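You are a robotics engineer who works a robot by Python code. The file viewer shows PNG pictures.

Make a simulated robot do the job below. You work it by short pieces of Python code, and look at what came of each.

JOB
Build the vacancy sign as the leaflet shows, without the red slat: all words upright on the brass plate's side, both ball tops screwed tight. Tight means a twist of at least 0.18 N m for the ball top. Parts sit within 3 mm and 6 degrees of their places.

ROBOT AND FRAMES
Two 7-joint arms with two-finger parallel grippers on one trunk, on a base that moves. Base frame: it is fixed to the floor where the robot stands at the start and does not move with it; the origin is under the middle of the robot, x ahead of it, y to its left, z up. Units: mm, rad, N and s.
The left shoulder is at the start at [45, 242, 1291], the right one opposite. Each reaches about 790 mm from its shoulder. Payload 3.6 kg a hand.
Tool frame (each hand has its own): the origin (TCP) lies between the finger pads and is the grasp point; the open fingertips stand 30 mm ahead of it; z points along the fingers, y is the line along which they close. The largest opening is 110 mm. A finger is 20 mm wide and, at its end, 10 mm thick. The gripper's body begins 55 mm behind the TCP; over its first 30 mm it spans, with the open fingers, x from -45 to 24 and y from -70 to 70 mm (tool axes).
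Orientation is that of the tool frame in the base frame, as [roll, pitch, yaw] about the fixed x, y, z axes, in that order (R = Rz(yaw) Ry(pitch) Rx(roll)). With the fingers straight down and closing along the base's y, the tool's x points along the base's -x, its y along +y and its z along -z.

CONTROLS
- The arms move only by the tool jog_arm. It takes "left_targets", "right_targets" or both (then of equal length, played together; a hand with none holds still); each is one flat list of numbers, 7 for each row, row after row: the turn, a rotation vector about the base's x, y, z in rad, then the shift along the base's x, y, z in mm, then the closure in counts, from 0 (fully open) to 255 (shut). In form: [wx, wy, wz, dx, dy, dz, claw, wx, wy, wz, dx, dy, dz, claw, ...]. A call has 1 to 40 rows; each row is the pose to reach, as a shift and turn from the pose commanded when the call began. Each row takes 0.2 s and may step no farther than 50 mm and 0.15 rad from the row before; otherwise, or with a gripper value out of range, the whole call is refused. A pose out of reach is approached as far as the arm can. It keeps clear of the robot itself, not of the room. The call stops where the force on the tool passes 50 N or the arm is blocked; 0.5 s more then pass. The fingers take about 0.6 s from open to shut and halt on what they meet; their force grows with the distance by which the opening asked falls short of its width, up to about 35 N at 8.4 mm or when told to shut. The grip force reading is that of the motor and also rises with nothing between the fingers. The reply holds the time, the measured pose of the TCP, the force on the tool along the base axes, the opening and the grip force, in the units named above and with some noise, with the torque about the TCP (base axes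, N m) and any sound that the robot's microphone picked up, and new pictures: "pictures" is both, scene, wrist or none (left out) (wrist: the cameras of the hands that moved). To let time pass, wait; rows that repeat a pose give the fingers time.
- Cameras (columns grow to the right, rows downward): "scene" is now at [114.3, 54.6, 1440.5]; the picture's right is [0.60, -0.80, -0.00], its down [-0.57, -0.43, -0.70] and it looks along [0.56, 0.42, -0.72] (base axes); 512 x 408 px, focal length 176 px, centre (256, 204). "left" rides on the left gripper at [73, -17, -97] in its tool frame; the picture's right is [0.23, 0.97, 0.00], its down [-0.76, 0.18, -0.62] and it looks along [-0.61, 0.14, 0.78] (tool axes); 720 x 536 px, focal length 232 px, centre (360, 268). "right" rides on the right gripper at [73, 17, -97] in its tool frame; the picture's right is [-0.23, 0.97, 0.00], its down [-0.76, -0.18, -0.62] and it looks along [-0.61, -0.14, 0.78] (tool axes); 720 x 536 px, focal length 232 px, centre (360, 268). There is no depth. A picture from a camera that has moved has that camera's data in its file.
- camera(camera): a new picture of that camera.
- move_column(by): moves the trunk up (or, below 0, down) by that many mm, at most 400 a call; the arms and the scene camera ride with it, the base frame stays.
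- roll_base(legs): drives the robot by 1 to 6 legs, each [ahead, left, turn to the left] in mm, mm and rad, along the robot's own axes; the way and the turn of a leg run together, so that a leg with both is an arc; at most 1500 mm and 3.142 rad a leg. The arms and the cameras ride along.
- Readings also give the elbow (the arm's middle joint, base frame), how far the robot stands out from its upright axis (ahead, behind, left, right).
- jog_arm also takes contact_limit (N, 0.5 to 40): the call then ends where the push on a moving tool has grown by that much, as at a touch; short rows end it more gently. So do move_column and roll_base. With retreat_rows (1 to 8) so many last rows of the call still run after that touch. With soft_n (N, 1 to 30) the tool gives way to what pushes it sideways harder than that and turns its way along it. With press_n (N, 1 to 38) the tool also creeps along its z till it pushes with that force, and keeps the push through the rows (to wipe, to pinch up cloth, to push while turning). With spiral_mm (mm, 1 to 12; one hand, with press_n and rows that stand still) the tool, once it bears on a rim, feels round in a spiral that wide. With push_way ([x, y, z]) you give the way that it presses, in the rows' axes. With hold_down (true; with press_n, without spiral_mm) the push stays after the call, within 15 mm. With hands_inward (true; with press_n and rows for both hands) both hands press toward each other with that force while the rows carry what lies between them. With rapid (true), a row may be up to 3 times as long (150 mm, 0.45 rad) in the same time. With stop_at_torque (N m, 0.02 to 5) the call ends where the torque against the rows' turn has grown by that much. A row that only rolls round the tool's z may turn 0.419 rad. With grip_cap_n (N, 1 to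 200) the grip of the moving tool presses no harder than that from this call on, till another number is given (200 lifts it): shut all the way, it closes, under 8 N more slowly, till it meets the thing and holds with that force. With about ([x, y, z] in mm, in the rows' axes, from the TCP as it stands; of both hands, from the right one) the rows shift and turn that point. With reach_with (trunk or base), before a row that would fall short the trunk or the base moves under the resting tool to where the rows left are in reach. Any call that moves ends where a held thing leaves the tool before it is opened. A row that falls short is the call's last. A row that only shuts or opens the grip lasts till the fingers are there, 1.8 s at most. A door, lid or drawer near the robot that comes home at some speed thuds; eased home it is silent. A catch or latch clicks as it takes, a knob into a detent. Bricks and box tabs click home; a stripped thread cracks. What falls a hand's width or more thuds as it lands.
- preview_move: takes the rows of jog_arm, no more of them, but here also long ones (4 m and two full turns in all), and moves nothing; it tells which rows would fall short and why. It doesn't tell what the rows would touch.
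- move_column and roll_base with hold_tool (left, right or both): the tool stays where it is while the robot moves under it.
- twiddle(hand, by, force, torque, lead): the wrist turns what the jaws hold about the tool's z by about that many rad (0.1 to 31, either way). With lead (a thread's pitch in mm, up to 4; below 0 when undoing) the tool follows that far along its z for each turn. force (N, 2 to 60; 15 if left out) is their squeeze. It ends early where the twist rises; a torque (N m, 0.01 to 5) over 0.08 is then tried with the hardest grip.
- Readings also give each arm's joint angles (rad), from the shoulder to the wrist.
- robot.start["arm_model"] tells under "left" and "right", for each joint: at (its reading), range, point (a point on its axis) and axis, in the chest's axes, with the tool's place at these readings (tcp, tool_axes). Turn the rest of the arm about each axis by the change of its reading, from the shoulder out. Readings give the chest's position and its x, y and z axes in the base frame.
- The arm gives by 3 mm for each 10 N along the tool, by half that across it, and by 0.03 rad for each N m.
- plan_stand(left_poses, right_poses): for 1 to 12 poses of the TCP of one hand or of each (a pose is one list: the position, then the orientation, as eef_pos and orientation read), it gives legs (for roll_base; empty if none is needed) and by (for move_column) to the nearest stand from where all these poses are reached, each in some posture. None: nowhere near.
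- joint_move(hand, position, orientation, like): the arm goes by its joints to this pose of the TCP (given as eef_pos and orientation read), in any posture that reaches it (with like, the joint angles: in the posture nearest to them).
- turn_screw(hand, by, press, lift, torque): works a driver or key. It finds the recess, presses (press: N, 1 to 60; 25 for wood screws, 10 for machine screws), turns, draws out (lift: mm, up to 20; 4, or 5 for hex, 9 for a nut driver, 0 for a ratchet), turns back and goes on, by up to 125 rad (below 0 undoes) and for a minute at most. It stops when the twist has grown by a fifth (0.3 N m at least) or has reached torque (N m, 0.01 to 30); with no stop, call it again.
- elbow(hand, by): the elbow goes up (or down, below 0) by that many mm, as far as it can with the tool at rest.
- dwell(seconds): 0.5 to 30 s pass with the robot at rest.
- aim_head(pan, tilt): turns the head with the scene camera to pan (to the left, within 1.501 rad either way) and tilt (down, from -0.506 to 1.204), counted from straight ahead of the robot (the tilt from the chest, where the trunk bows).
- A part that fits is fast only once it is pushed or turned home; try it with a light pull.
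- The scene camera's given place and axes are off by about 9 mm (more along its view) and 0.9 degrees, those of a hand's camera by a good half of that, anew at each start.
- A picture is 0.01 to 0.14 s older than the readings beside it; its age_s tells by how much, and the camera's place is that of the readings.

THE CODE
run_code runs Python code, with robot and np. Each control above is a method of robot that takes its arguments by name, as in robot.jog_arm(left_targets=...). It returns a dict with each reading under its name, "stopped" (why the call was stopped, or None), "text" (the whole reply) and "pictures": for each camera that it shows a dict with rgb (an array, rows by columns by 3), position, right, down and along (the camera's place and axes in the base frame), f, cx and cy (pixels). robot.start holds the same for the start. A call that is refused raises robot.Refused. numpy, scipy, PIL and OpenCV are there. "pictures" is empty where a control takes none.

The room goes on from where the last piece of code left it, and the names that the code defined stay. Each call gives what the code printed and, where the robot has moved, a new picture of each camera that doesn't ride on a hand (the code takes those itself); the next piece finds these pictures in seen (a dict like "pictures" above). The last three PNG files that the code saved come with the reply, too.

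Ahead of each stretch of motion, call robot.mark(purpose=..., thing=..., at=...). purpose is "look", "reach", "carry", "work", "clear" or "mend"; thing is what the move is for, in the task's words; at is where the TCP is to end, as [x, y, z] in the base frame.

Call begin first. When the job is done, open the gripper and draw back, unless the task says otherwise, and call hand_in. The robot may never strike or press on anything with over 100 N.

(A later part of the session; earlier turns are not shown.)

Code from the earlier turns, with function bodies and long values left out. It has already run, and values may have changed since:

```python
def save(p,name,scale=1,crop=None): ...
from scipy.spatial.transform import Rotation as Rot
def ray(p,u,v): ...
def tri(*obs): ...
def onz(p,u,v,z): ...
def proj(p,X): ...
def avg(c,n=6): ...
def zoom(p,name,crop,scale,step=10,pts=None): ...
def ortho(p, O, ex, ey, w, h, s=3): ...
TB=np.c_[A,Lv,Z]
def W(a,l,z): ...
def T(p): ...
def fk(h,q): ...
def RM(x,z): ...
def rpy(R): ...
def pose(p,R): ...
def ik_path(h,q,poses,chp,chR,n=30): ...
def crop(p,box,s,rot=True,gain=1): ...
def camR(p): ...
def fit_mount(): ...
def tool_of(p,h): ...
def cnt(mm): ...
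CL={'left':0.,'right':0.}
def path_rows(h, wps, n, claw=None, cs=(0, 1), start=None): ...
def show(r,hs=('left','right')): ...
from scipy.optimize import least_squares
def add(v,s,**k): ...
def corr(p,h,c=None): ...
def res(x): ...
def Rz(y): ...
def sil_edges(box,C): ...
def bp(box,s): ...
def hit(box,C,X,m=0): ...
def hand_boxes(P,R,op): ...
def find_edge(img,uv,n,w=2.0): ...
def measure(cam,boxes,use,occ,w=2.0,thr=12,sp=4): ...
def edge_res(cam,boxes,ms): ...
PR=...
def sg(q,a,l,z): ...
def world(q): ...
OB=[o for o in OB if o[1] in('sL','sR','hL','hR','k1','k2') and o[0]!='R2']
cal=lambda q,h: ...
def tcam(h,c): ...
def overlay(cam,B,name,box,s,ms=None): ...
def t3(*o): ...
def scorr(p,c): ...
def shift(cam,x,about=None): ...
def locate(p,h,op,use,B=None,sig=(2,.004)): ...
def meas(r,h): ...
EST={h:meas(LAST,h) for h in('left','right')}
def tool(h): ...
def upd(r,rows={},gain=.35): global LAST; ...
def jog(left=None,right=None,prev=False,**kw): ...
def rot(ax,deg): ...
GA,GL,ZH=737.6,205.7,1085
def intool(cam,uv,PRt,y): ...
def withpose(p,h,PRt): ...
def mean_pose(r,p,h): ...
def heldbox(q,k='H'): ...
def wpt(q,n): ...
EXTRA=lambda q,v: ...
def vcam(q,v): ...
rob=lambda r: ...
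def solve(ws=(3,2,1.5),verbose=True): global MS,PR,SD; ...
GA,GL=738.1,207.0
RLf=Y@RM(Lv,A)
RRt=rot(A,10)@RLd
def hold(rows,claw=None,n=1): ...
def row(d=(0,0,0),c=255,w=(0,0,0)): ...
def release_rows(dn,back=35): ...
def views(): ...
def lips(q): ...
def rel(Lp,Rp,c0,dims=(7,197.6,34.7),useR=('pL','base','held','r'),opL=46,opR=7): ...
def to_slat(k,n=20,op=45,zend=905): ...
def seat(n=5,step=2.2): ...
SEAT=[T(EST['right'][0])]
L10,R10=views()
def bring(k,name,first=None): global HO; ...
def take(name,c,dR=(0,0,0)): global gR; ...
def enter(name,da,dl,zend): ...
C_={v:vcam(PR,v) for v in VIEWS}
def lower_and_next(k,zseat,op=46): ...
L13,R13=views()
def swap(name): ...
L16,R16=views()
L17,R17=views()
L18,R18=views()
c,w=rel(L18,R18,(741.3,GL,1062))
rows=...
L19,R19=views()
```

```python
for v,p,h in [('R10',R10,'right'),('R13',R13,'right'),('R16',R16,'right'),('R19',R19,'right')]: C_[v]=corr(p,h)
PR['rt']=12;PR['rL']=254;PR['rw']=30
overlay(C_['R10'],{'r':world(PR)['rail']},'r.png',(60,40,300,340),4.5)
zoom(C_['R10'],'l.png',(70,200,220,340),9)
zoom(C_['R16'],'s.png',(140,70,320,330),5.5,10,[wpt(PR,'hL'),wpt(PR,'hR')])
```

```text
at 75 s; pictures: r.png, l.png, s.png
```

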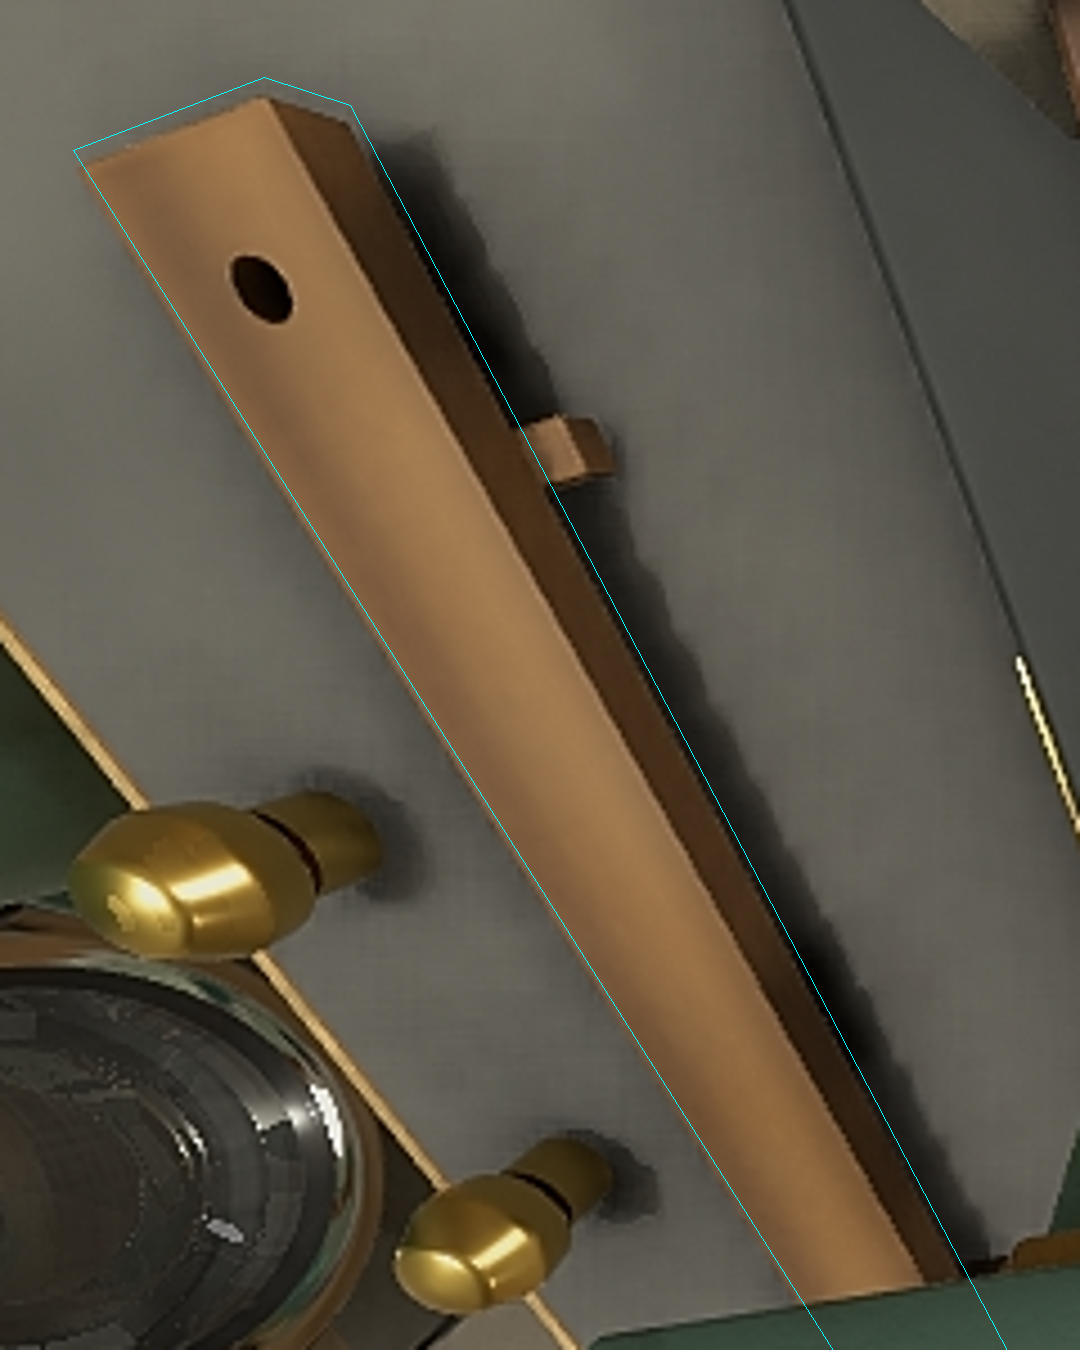

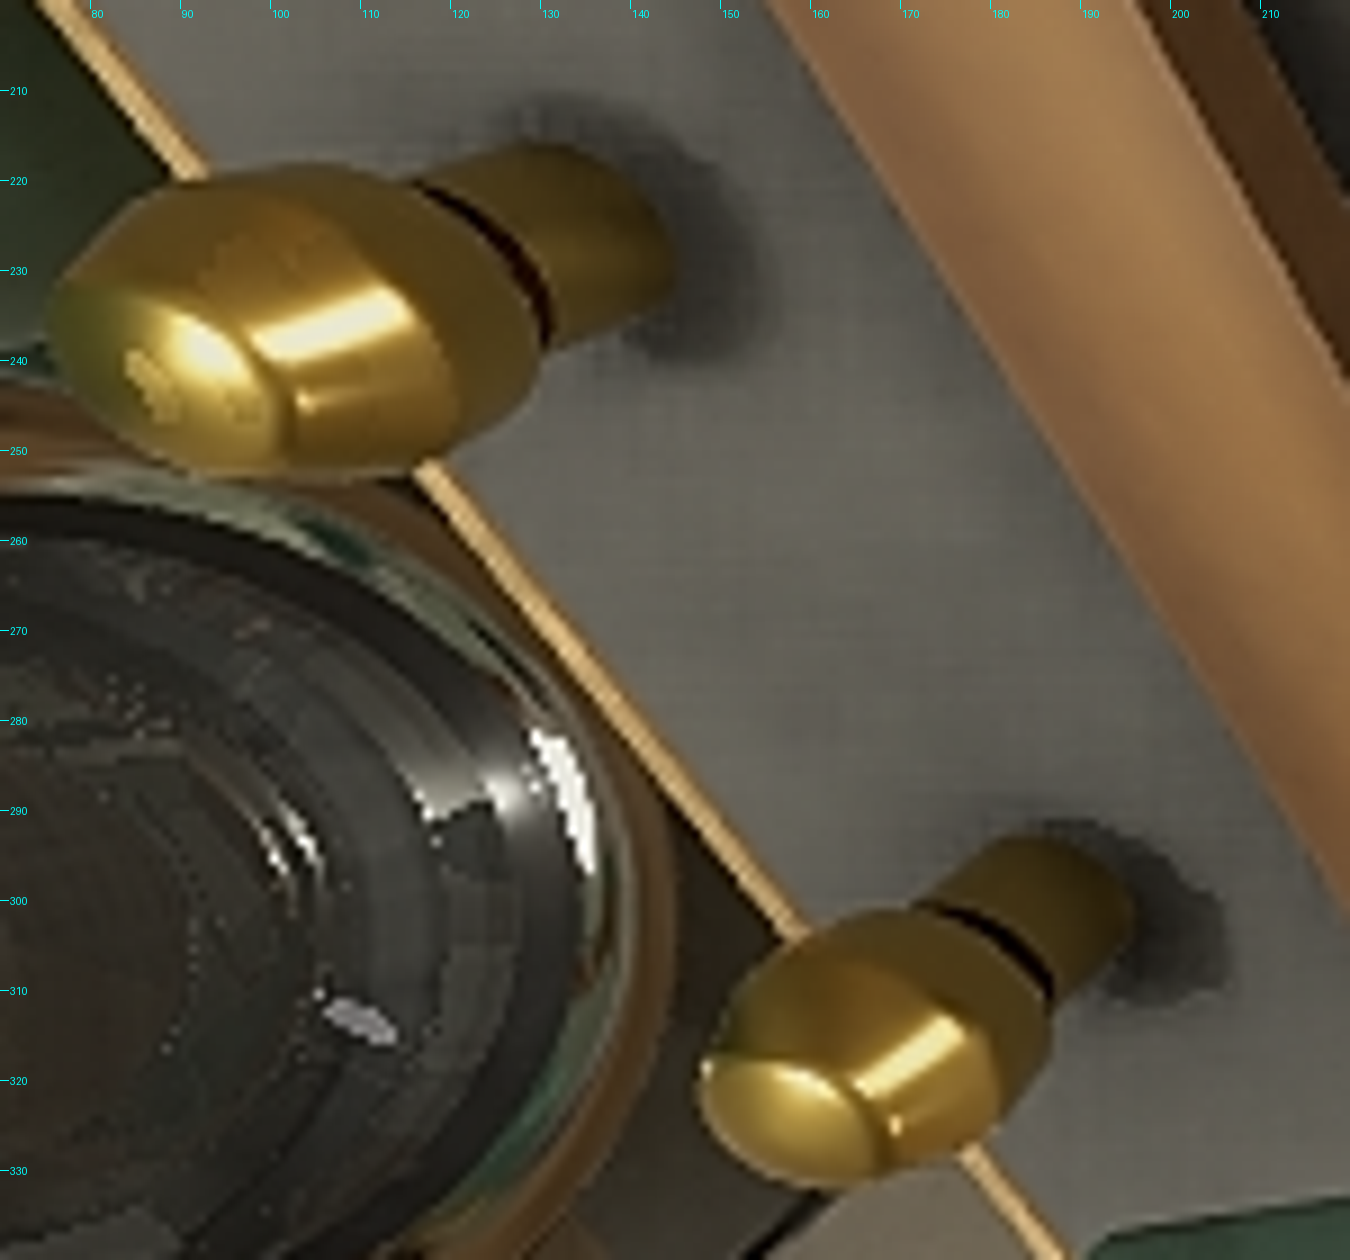

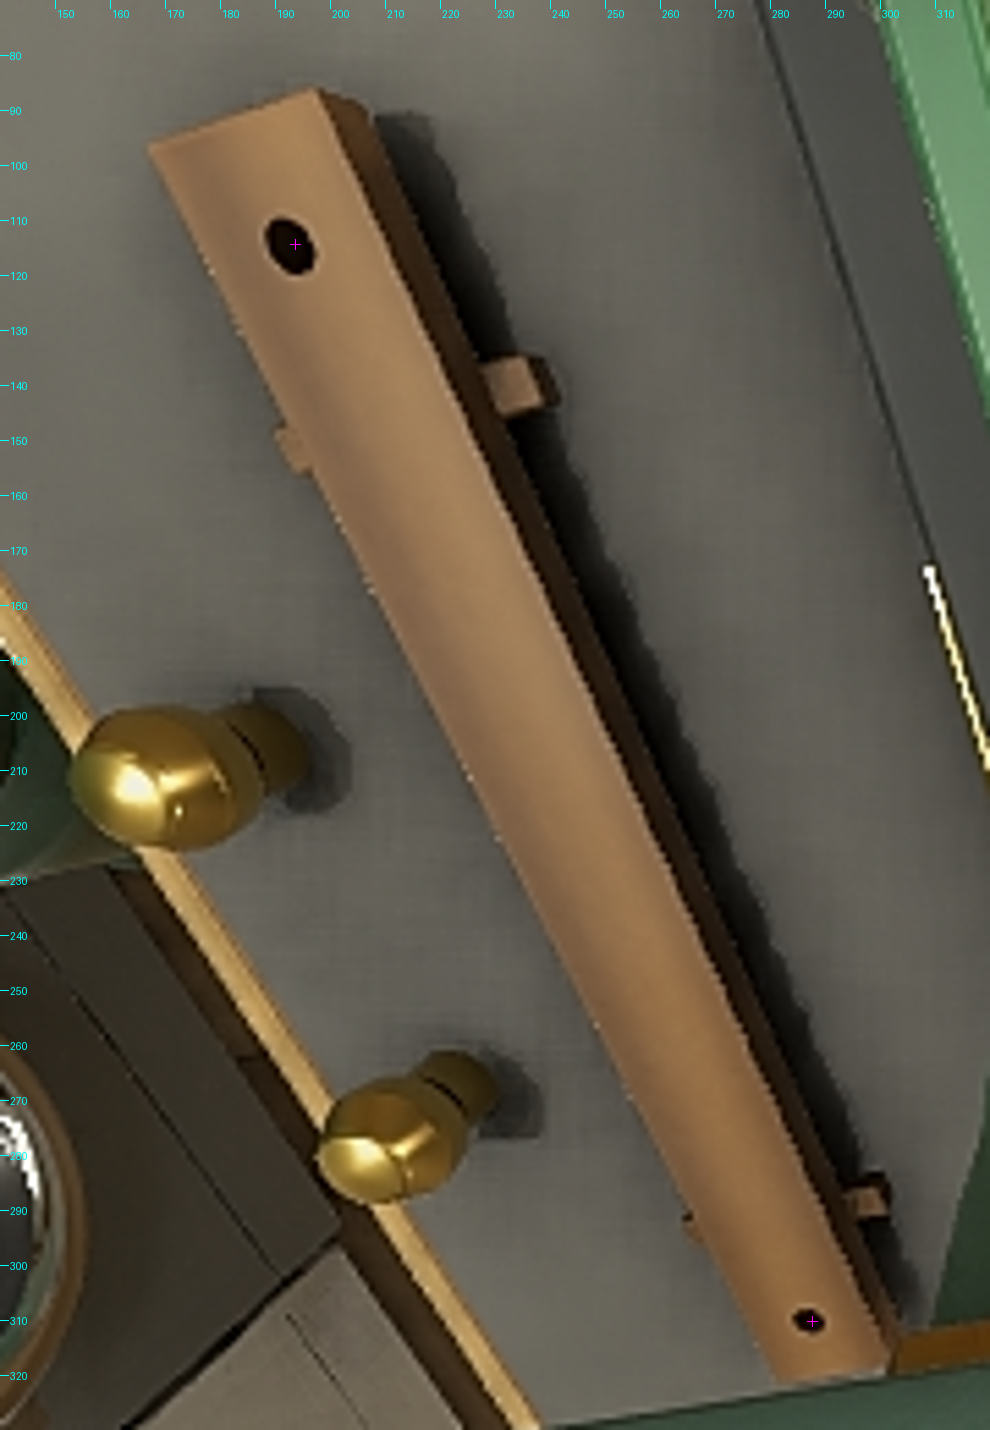

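```python
print('hL',t3(('R10',60+262/4.5,40+289/4.5),('R16',192.6,114.7),('R1',331,151.5),('R5',266.8,123.7),('R2',247,82),('R19',218.6,117.3)))
print('hR',t3(('R16',287.1,310),('R1',209.7,182.7),('R2',307.8,227.4),('R19',296.5,292.7)))
for uv in [(232,265),(245,254),(292,305),(278,324),(81,168),(268,97)]: print(T(onz(C_['R10'],60+uv[0]/4.5,40+uv[1]/4.5,891.5)))
for z in(879,880,881,882):print(T(onz(C_['R10'],60+351/4.5,40+123/4.5,z)))
print('ball1',t3(('R10',103,235.5),('R16',170.3,211.2),('R1',269.7,114.3),('R2',229.5,153),('R0',564,154.3)))
print('ball2',t3(('R10',167.5,316),('R16',211.3,277.2),('R1',219.5,128.7),('R2',256.3,202),('R0',507.5,175.3)))
print('top1',t3(('R10',86.5,242.5),('R16',160.5,213.8),('R1',267.7,114.3)))
for uv in [(130,215.7),(145.3,227),(141,234),(184.5,292.3),(196,301)]: print(T(onz(C_['R10'],*uv,874)))
Rw=Rz(np.radians(-25))@RLf
LW=W(650,455,1072)
rl=hold(path_rows('left',[(W(670,330,1082),Rz(np.radians(-8))@RLf),(LW,Rw)],9,cnt(70)),None,9)
jog(rl,prev=True)
cl=corr(withpose(L19,'left',(LW,Rw)),'left');print([proj(cl,sg(PR,0,s*109,z)) for s in(1,-1) for z in(1052,1063,1090)])
```

```text
hL (array([612.4, 313.8, 891.6]), [0.5, 0.5, 0.6, 0.6, 0.8, 0.2])
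hR (array([612.1,  96.3, 891.8]), [0.8, 0.1, 0.6, 0.6])
[609.626 316.828 891.5  ]
[612.263 317.412 891.5  ]
[614.53  311.133 891.5  ]
[611.06 309.77 891.5 ]
[597.541 330.202 891.5  ]
[626.993 330.174 891.5  ]
[626.374 330.504 879.   ]
[627.118 330.101 880.   ]
[627.862 329.698 881.   ]
[628.606 329.295 882.   ]
ball1 (array([545.3, 244.7, 897.7]), [0.2, 0.4, 0.4, 0.8, 0.8])
ball2 (array([544.6, 164. , 896.5]), [0.6, 0.6, 0.8, 1.1, 0.4])
top1 (array([544.2, 244.9, 908.6]), [1.2, 0.7, 0.6])
[549.913 252.207 874.   ]
[556.252 240.837 874.   ]
[548.135 236.168 874.   ]
[549.979 173.652 874.   ]
[555.475 161.746 874.   ]
every row is in reach
[array([326.742, 245.064]), array([335.527, 246.745]), array([356.677, 250.791]), array([317.787, 299.5  ]), array([323.098, 300.326]), array([335.984, 302.33 ])]
at 75 s; pictures: scene
```

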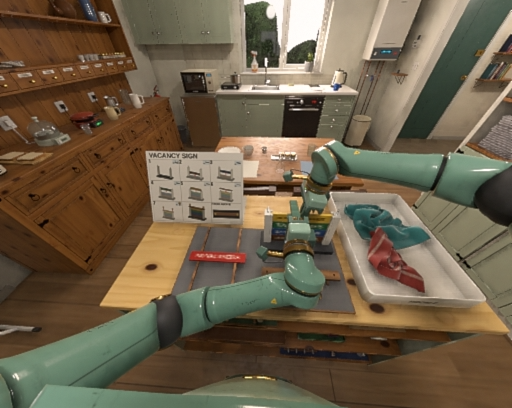

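```python
Rw=Rz(np.radians(-30))@RLf;LW=W(640,445,1072)
n=20
rl=hold(path_rows('left',[(W(668,330,1082),Rz(np.radians(-10))@RLf),(LW,Rw)],9,cnt(80)),None,n-9)
CL['right']=cnt(22)
gr=W(612.3,201.3,907)
rr=np.r_[[row(c=cnt(22))]*2,path_rows('right',[(W(737,202,1098),RRt),(W(660,202,1088),RRt),(W(612.3,201.3,970),RRt),(gr,RRt)],n-2,cnt(44),(0,.6))]
CL['right']=255
if jog(rl,rr,prev=True):
    robot.mark(purpose="reach",thing="top rail",at=gr.tolist())
    r=jog(rl,rr)
    L20,R20=views();save(L20,'l.png',1.5);save(R20,'r.png',1.5)
    zoom(corr(R20,'right'),'s.png',(220,0,440,300),4,10,[W(612.4,313.8,891.6),W(597.4,230,891.6),W(627.2,230,891.6)])
```

```text
every row is in reach
  left est [ 639.5  445.6 1071.4] meas-pred [-1.4  1.6 -1.8] [2. 0. 4.] F [0.5 0.2 0. ] M [-0.01  0.01  0.02] open 79.6 grip 0.1 q [ 0.72  0.96 -1.41  2.24 -0.69 -0.91  0.45] elb [ 376.  809. 1134.]
  right est [612.3 201.2 907.1] meas-pred [-0.  -0.4  0.2] [ 8. -0. -3.] F [ 0.1  0.1 -0.7] M [ 0.01 -0.01  0.06] open 45.1 grip 0.1 q [ 1.36  0.64 -1.87  1.81 -2.18  1.19 -0.64] elb [ 509.  -75. 1213.]
t 79.5 stopped None
at 79 s; pictures: scene, l.png, r.png, s.png
```

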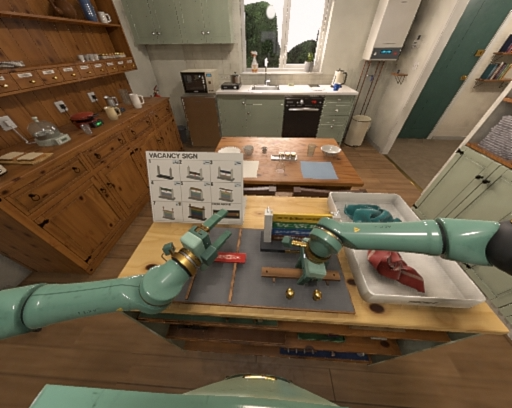

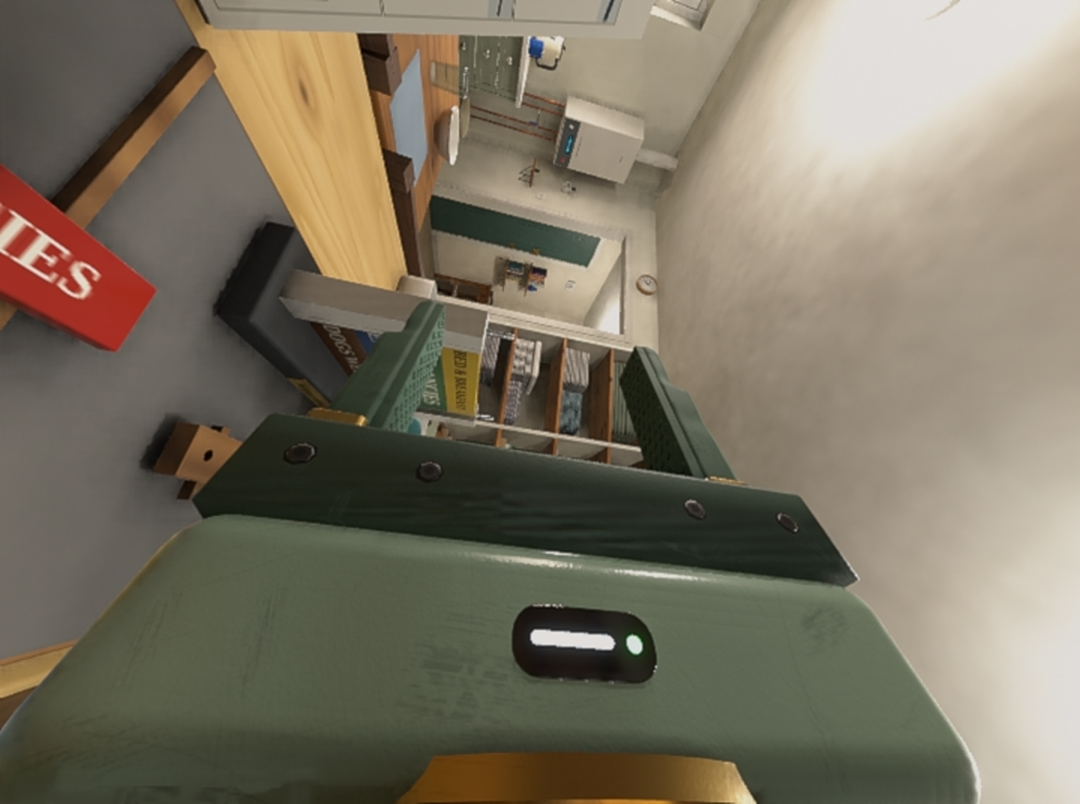

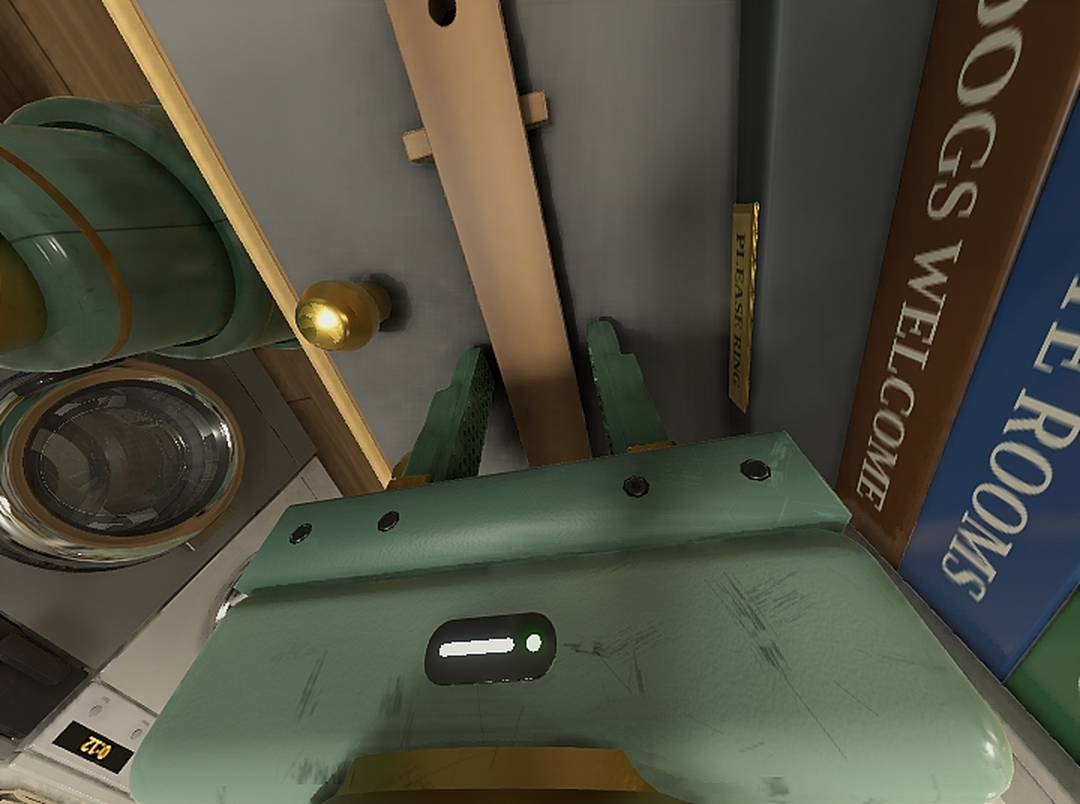

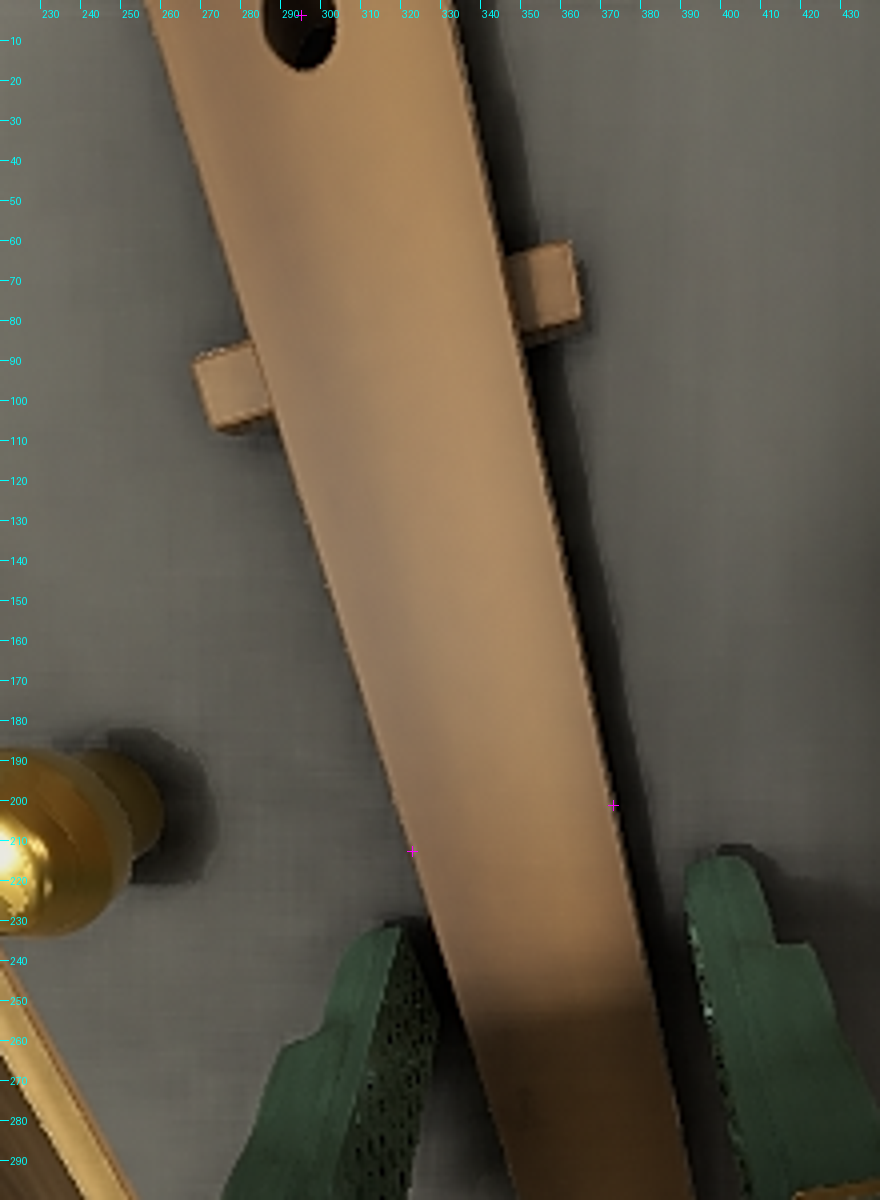

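```python
r=jog(right=[row(c=255)])
assert 27<r['right_opening']<32
GRAIL=T(EST['right'][0]).copy()
tg=W(GA-22,203.2,1095)
robot.mark(purpose="carry",thing="top rail",at=W(GA,203.2,1067.5).tolist())
r=jog(right=path_rows('right',[(W(612.3,201.3,960),RRt),(W(660,203,1085),RRt),(tg,RRt)],13))
L21,R21=views();save(R21,'r.png',1.5)
zoom(corr(R21,'right'),'s.png',(260,0,460,150),7,10,[wpt(PR,'sL'),wpt(PR,'GLFpi'),wpt(PR,'GLFpb'),wpt(PR,'GLFgi')])
zoom(corr(L21,'left'),'l.png',(280,190,420,310),9,10,[wpt(PR,'sL'),wpt(PR,'sR')])
```

```text
left est [ 639.5  445.6 1071.4] meas-pred [-0.9  1.1 -1.2] [1. 0. 3.] F [ 0.4 -0.6  0.4] M [-0.   -0.02  0.  ] open 79.6 grip 0.0 q [ 0.72  0.96 -1.41  2.24 -0.69 -0.91  0.45] elb [ 376.  809. 1134.]
  right est [612.2 201.1 907. ] meas-pred [-0.2 -0.1 -0.2] [ 4.  1. -1.] F [ 0.7  0.2 -0.3] M [0.04 0.02 0.01] open 28.6 grip 34.6 q [ 1.36  0.64 -1.87  1.81 -2.18  1.19 -0.64] elb [ 509.  -75. 1213.]
t 80.8 stopped None
  * left_mean force: [-0.33, -0.21, 0.09]
  * right_mean force: [0.14, -0.2, 0.09]
  left est [ 639.5  445.6 1071.4] meas-pred [-0.8  1.  -1.2] [1. 0. 3.] F [-0.2 -0.1  0.1] M [0.01 0.01 0.  ] open 79.6 grip 0.0 q [ 0.72  0.96 -1.41  2.24 -0.69 -0.91  0.45] elb [ 376.  809. 1134.]
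  right est [ 715.2  203.2 1094.5] meas-pred [-2.5 -0.1 -1.4] [ 7.  2. -2.] F [-0.2 -0.1 -0.3] M [ 0.04  0.01 -0.03] open 28.6 grip 34.7 q [ 1.73  0.56 -1.74  1.56 -1.85  1.55 -1.05] elb [ 536.  -55. 1314.]
t 83.9 stopped None
at 84 s; pictures: scene, r.png, s.png, l.png
```

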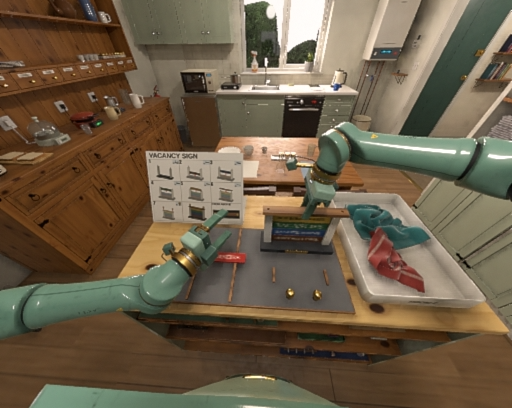

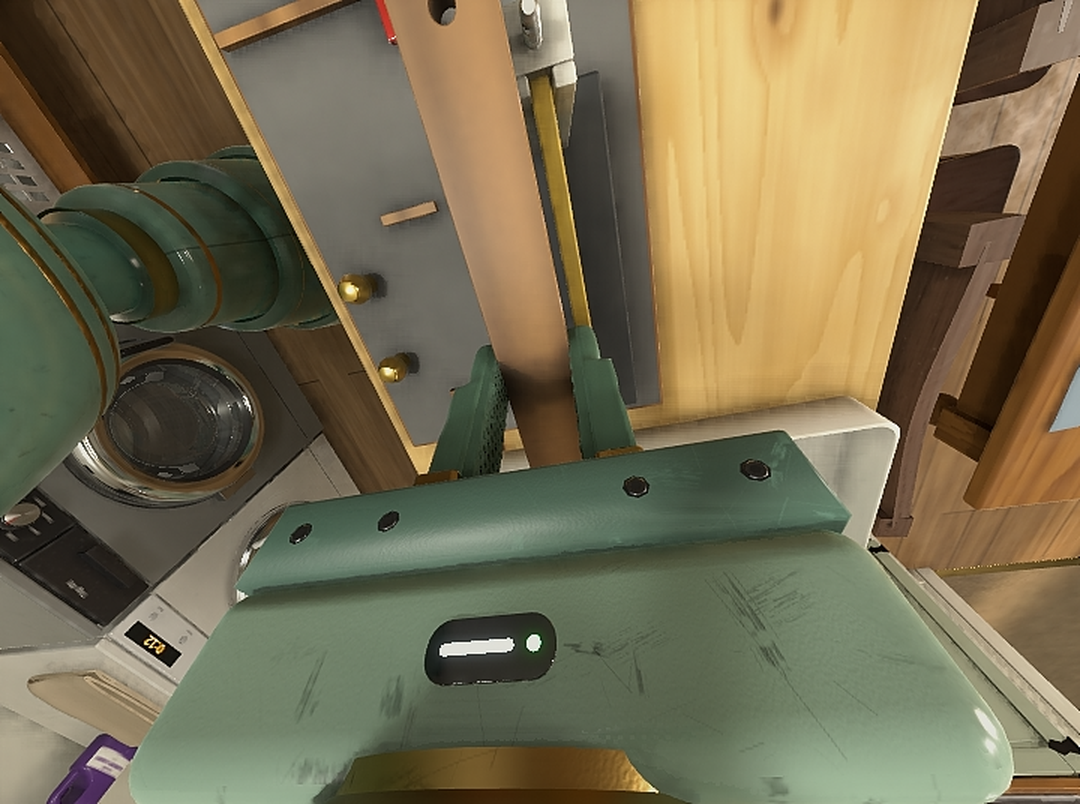

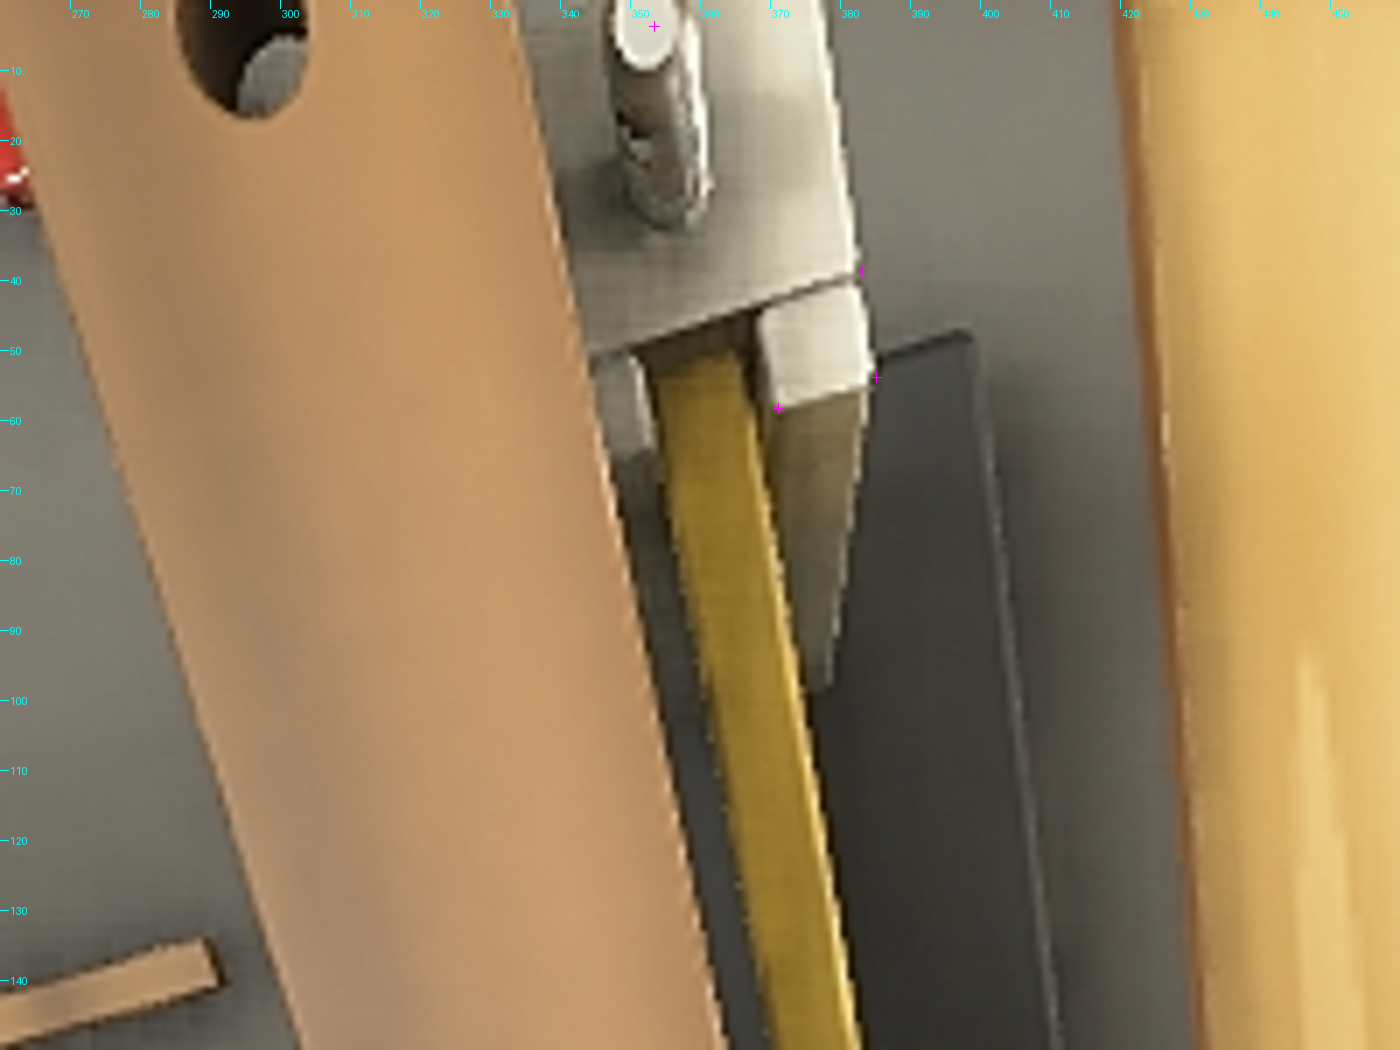

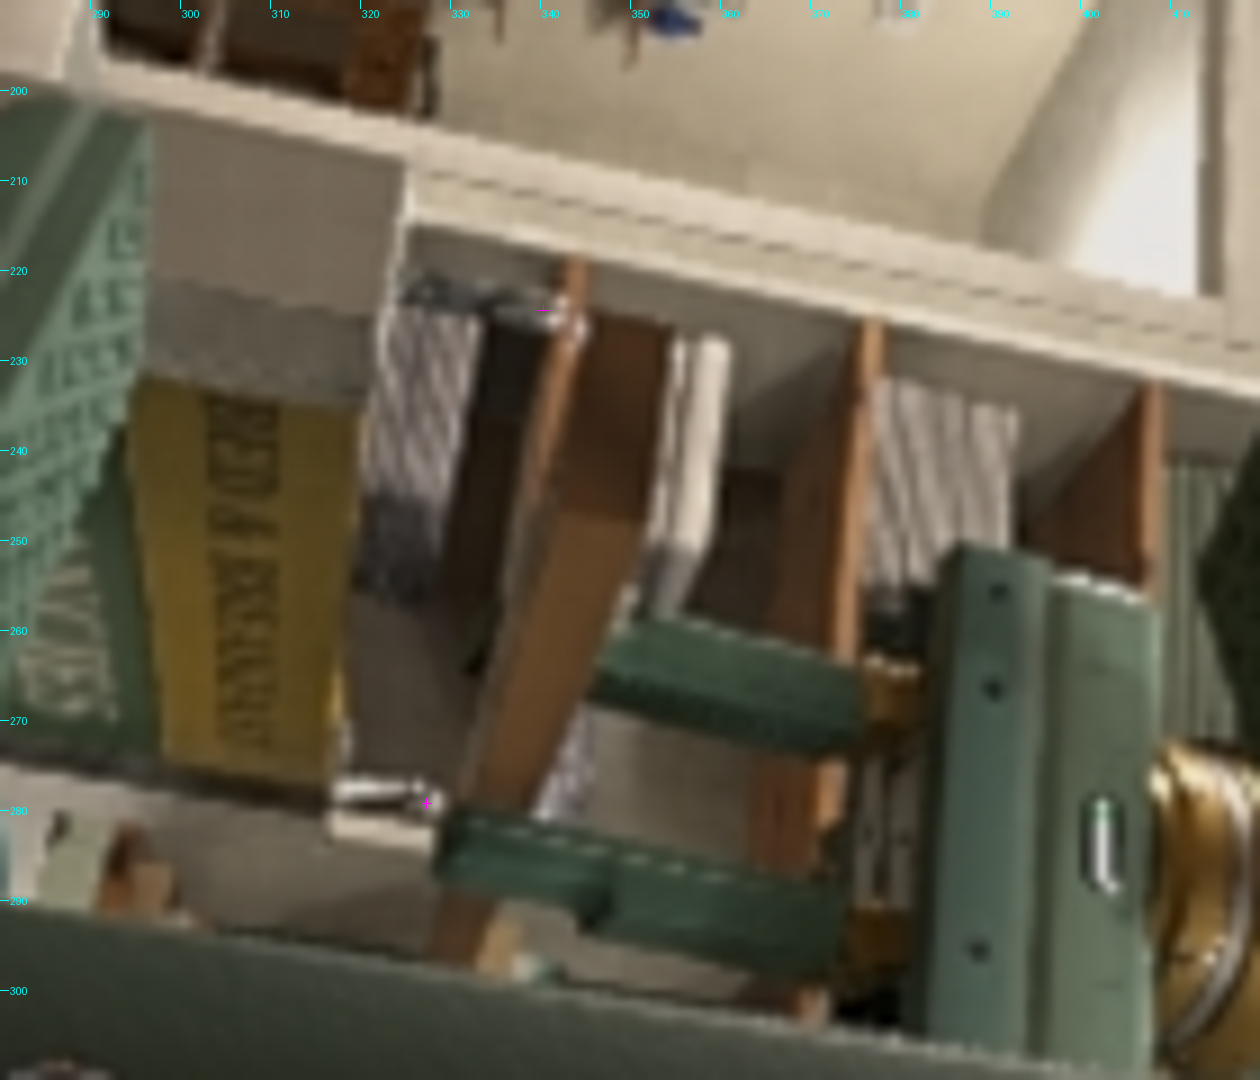

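```python
def circ(cam,c0,r0,w=2.5,thr=15,ang=None):
    c=np.array(c0,float);r=r0;img=np.asarray(cam['rgb'],float)
    for it in range(3):
        pts=[]
        for t in (np.linspace(0,2*np.pi,48,endpoint=False) if ang is None else ang):
            d=np.array([np.cos(t),np.sin(t),0]);u=proj(cam,W(*(c+r*d)));tg=proj(cam,W(*(c+r*d+.1*np.array([-d[1],d[0],0]))))-u;tg/=np.linalg.norm(tg)
            if u[1]<2: continue
            e,m=find_edge(img,u[None],np.array([-tg[1],tg[0]]),w)
            if m[0]>thr: pts.append(T(onz(cam,*e[0],c[2]))[:2])
        pts=np.array(pts);s=least_squares(lambda x:np.linalg.norm(pts-x[:2],axis=1)-x[2],[c[0],c[1],r],loss='soft_l1',f_scale=.1);c[:2]=s.x[:2];r=s.x[2]
    return c,r,len(pts),np.median(abs(s.fun))
def line(cam,a,l0,l1,z,w=2.5,thr=8):
    k=0;img=np.asarray(cam['rgb'],float);ls=np.linspace(l0,l1,50)
    for it in range(2):
        uv=proj(cam,np.array([W(a+k*(l-GL),l,z) for l in ls]));d=uv[-1]-uv[0];d/=np.linalg.norm(d)
        e,m=find_edge(img,uv,np.array([-d[1],d[0]]),w);P=np.array([T(onz(cam,*u,z)) for u in e[m>thr]])
        s=least_squares(lambda x:x[0]+x[1]*(P[:,1]-GL)-P[:,0],[a,0],loss='soft_l1',f_scale=.1);a,k=s.x
    return round(a,2),round(-k*1000,1),len(P)
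c=corr(R21,'right');zt=T(EST['right'][0])[2]-GRAIL[2]+891.6
print(zt,'hole',circ(c,(715.2,315.8,zt),3.7));print('stud',circ(c,(737.5,315.9,1063),2.2,w=1.5),T(onz(c,352,3.7,1063)))
print('rail',line(c,700.3,235,310,zt),line(c,730,235,310,zt))
print('slat',line(c,734.7,205,290,1036.5),line(c,741.5,205,290,1036.5),'base',line(c,779.3,100,320,895),'mat',line(c,809,90,380,873,w=3))
for v in('R2','R5'): print(v,'base',line(C_[v],779.3,130,320,895),'mat',line(C_[v],809,100,330,873,w=3),[T(onz(C_[v],*uv,1063.1)).round(2) for vv,n,uv in OB if vv==v and n[0]=='s'])
print(Rot.from_matrix(TB.T@EST['right'][1]@RRt.T@TB).as_rotvec())
```

```text
1079.0985008620437 hole (array([ 715.101,  315.798, 1079.099]), np.float64(3.7980780831411476), 26, np.float64(0.04212940335827975))
stud (array([ 738.019,  316.355, 1063.   ]), np.float64(2.1749914480798207), 26, np.float64(0.07393987715312456)) [ 737.749  316.133 1063.   ]
rail (np.float64(700.2), np.float64(-2.0), 50) (np.float64(730.48), np.float64(-0.6), 50)
slat (np.float64(733.21), np.float64(-6.5), 50) (np.float64(741.42), np.float64(-0.3), 50) base (np.float64(778.87), np.float64(-4.8), 50) mat (np.float64(808.94), np.float64(-3.0), 48)
R2 base (np.float64(779.6), np.float64(-2.4), 50) mat (np.float64(808.57), np.float64(-6.1), 50) [array([ 738.38,  315.82, 1063.1 ]), array([ 738.3 ,   98.39, 1063.1 ])]
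R5 base (np.float64(779.51), np.float64(-2.5), 50) mat (np.float64(808.49), np.float64(-8.0), 50) [array([ 738.24,  316.02, 1063.1 ]), array([ 738.1 ,   99.13, 1063.1 ])]
[ 0.002  0.001 -0.001]
at 84 s; pictures: none, as the robot has not moved
```

```python
rows=[row((a,.5*a/22.9,-1.5*a/22.9)) for a in(4,9,14,19,22)]+[row((22.9,.5,z)) for z in(-2,-3.5,-5,-7,-10,-14,-18,-22,-24.5,-26.3,-28,-29.7,-31.4)]
r=jog(right=rows,contact_limit=4)
L22,R22=views();save(R22,'r.png',1.5)
zoom(corr(L22,'left'),'l.png',(280,190,420,310),9,10,[wpt(PR,'sL'),wpt(PR,'sR')])
```

```text
left est [ 639.5  445.6 1071.4] meas-pred [-1.   1.  -1.2] [ 1. -1.  3.] F [ 0.6  1.1 -0.1] M [-0.01  0.    0.  ] open 79.6 grip 0.2 q [ 0.72  0.96 -1.41  2.24 -0.69 -0.91  0.45] elb [ 376.  809. 1134.]
  right est [ 739.3  203.8 1090.8] meas-pred [ 1.1  0.1 27.7] [ 3.  0. -1.] F [-0.  -0.6 -1.1] M [-0.02  0.02  0.07] open 28.6 grip 35.1 q [ 1.72  0.5  -1.74  1.42 -1.83  1.56 -1.14] elb [ 539.  -40. 1309.]
t 86.4 stopped stopped in row 10 (right hand): the force on the tool changed by as much as was asked; the commanded pose now lies on the row's line, as far along as the tool got
  * stopped in row 10 (right hand): the force on the tool changed by as much as was asked; the commanded pose now lies on the row's line, as far along as the tool got
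at 86 s; pictures: scene, r.png, l.png
```

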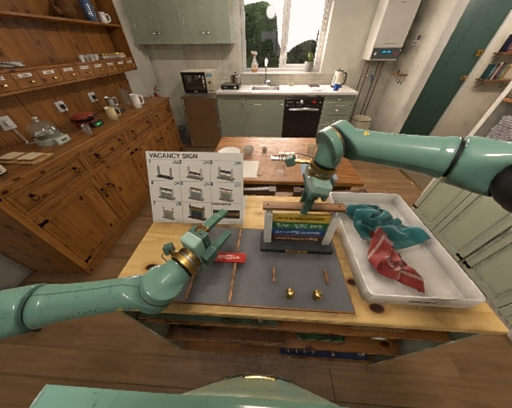

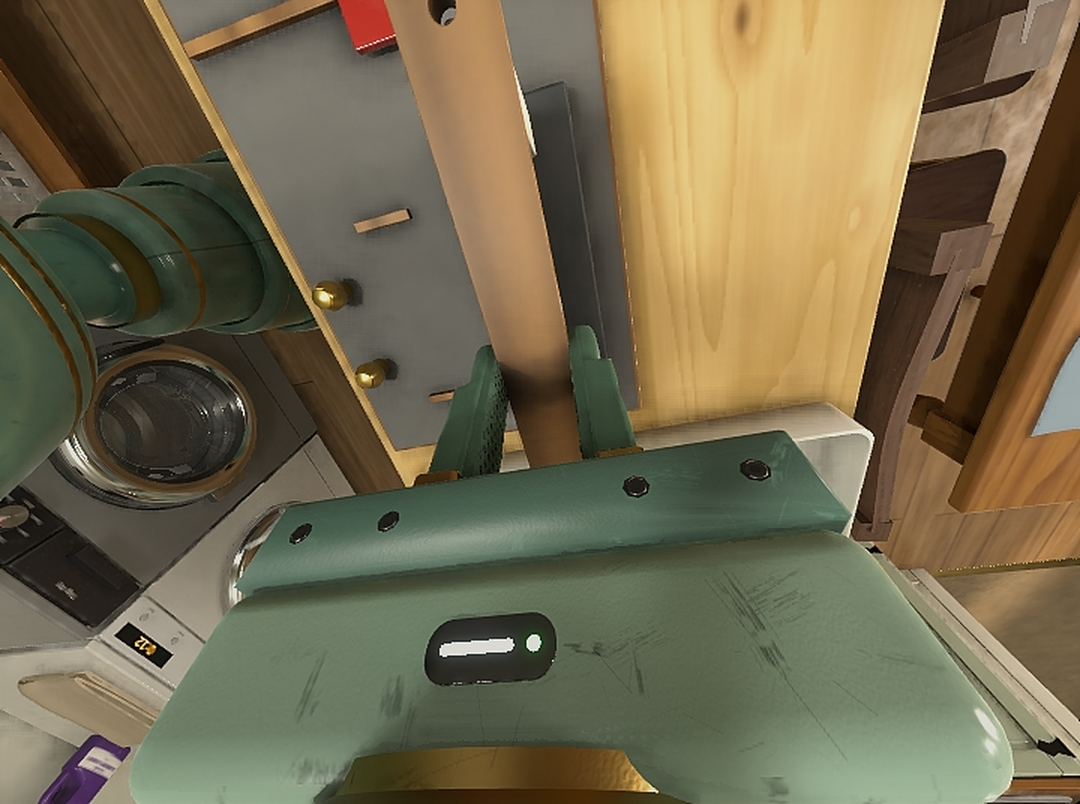

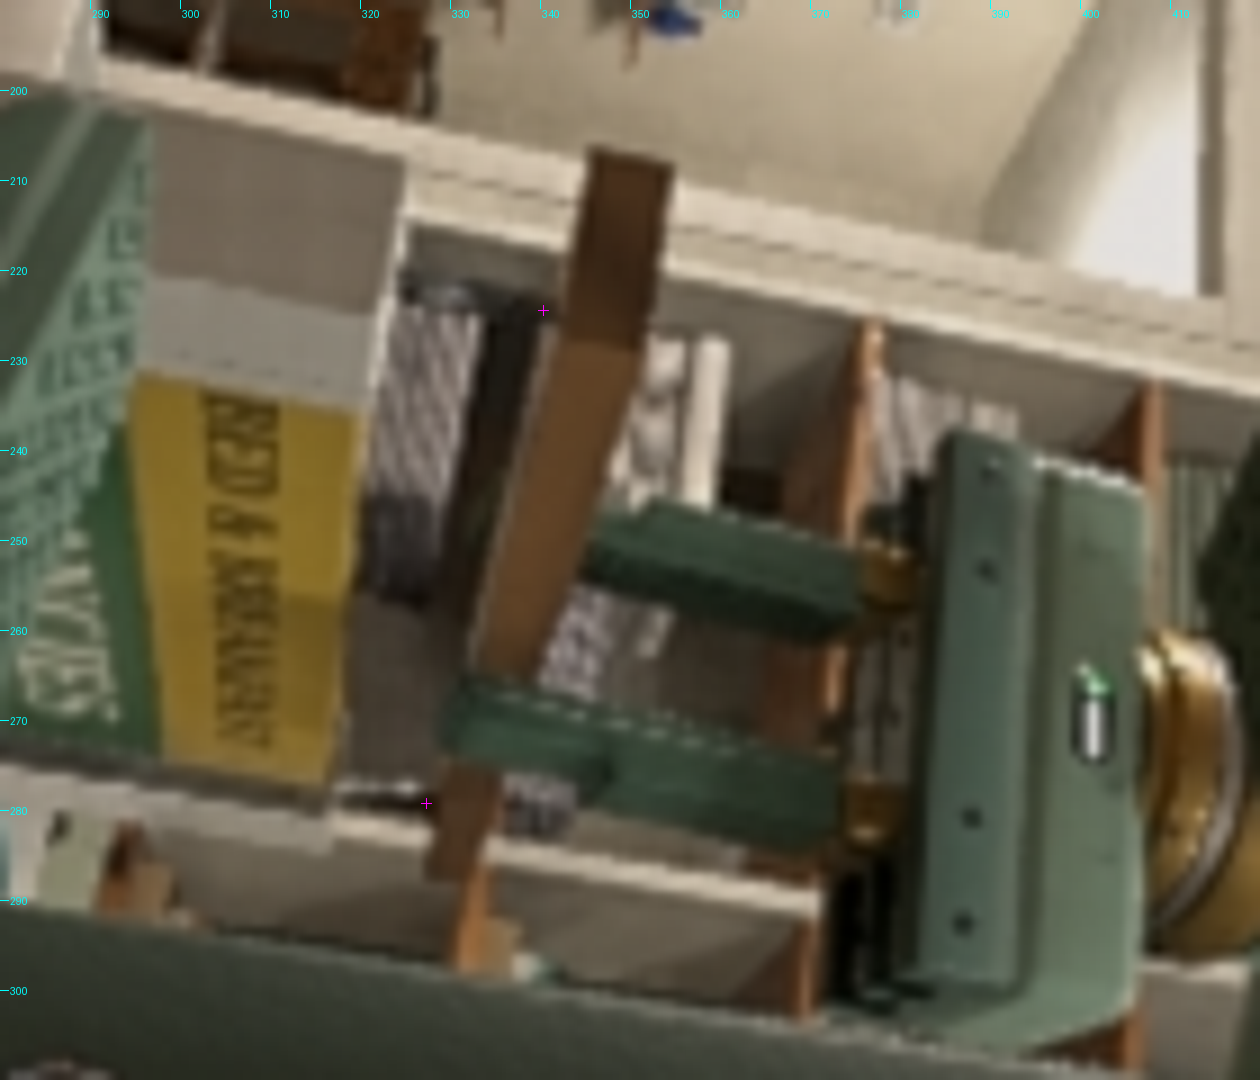

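```python
c=corr(R22,'right');zt=T(EST['right'][0])[2]-GRAIL[2]+891.6
print(zt,'hole',circ(c,(739.2,316.3,zt),3.7))
print('rail',line(c,724.3,235,310,zt),line(c,754.3,235,310,zt))
print('base',line(c,779.3,150,320,895),'mat',line(c,809,90,380,873,w=3))
print(Rot.from_matrix(TB.T@EST['right'][1]@RRt.T@TB).as_rotvec())
ts=np.linspace(0,2*np.pi,13)
zoom(c,'r.png',(275,0,320,30),26,5,[wpt(PR,'sL')+W(2.2*np.cos(t),2.2*np.sin(t),0) for t in ts])
overlay(c,{k:world(PR)[k] for k in('pL','base','r')},'s.png',(215,0,395,120),8)
```

```text
1075.4443278181282 hole (array([ 739.233,  316.569, 1075.444]), np.float64(3.8010069603938934), 26, np.float64(0.04192254594181022))
rail (np.float64(724.16), np.float64(-3.2), 50) (np.float64(754.52), np.float64(-2.0), 48)
base (np.float64(779.04), np.float64(0.8), 50) mat (np.float64(809.11), np.float64(-5.5), 48)
[ 0.005  0.001 -0.002]
at 86 s; pictures: r.png, s.png
```

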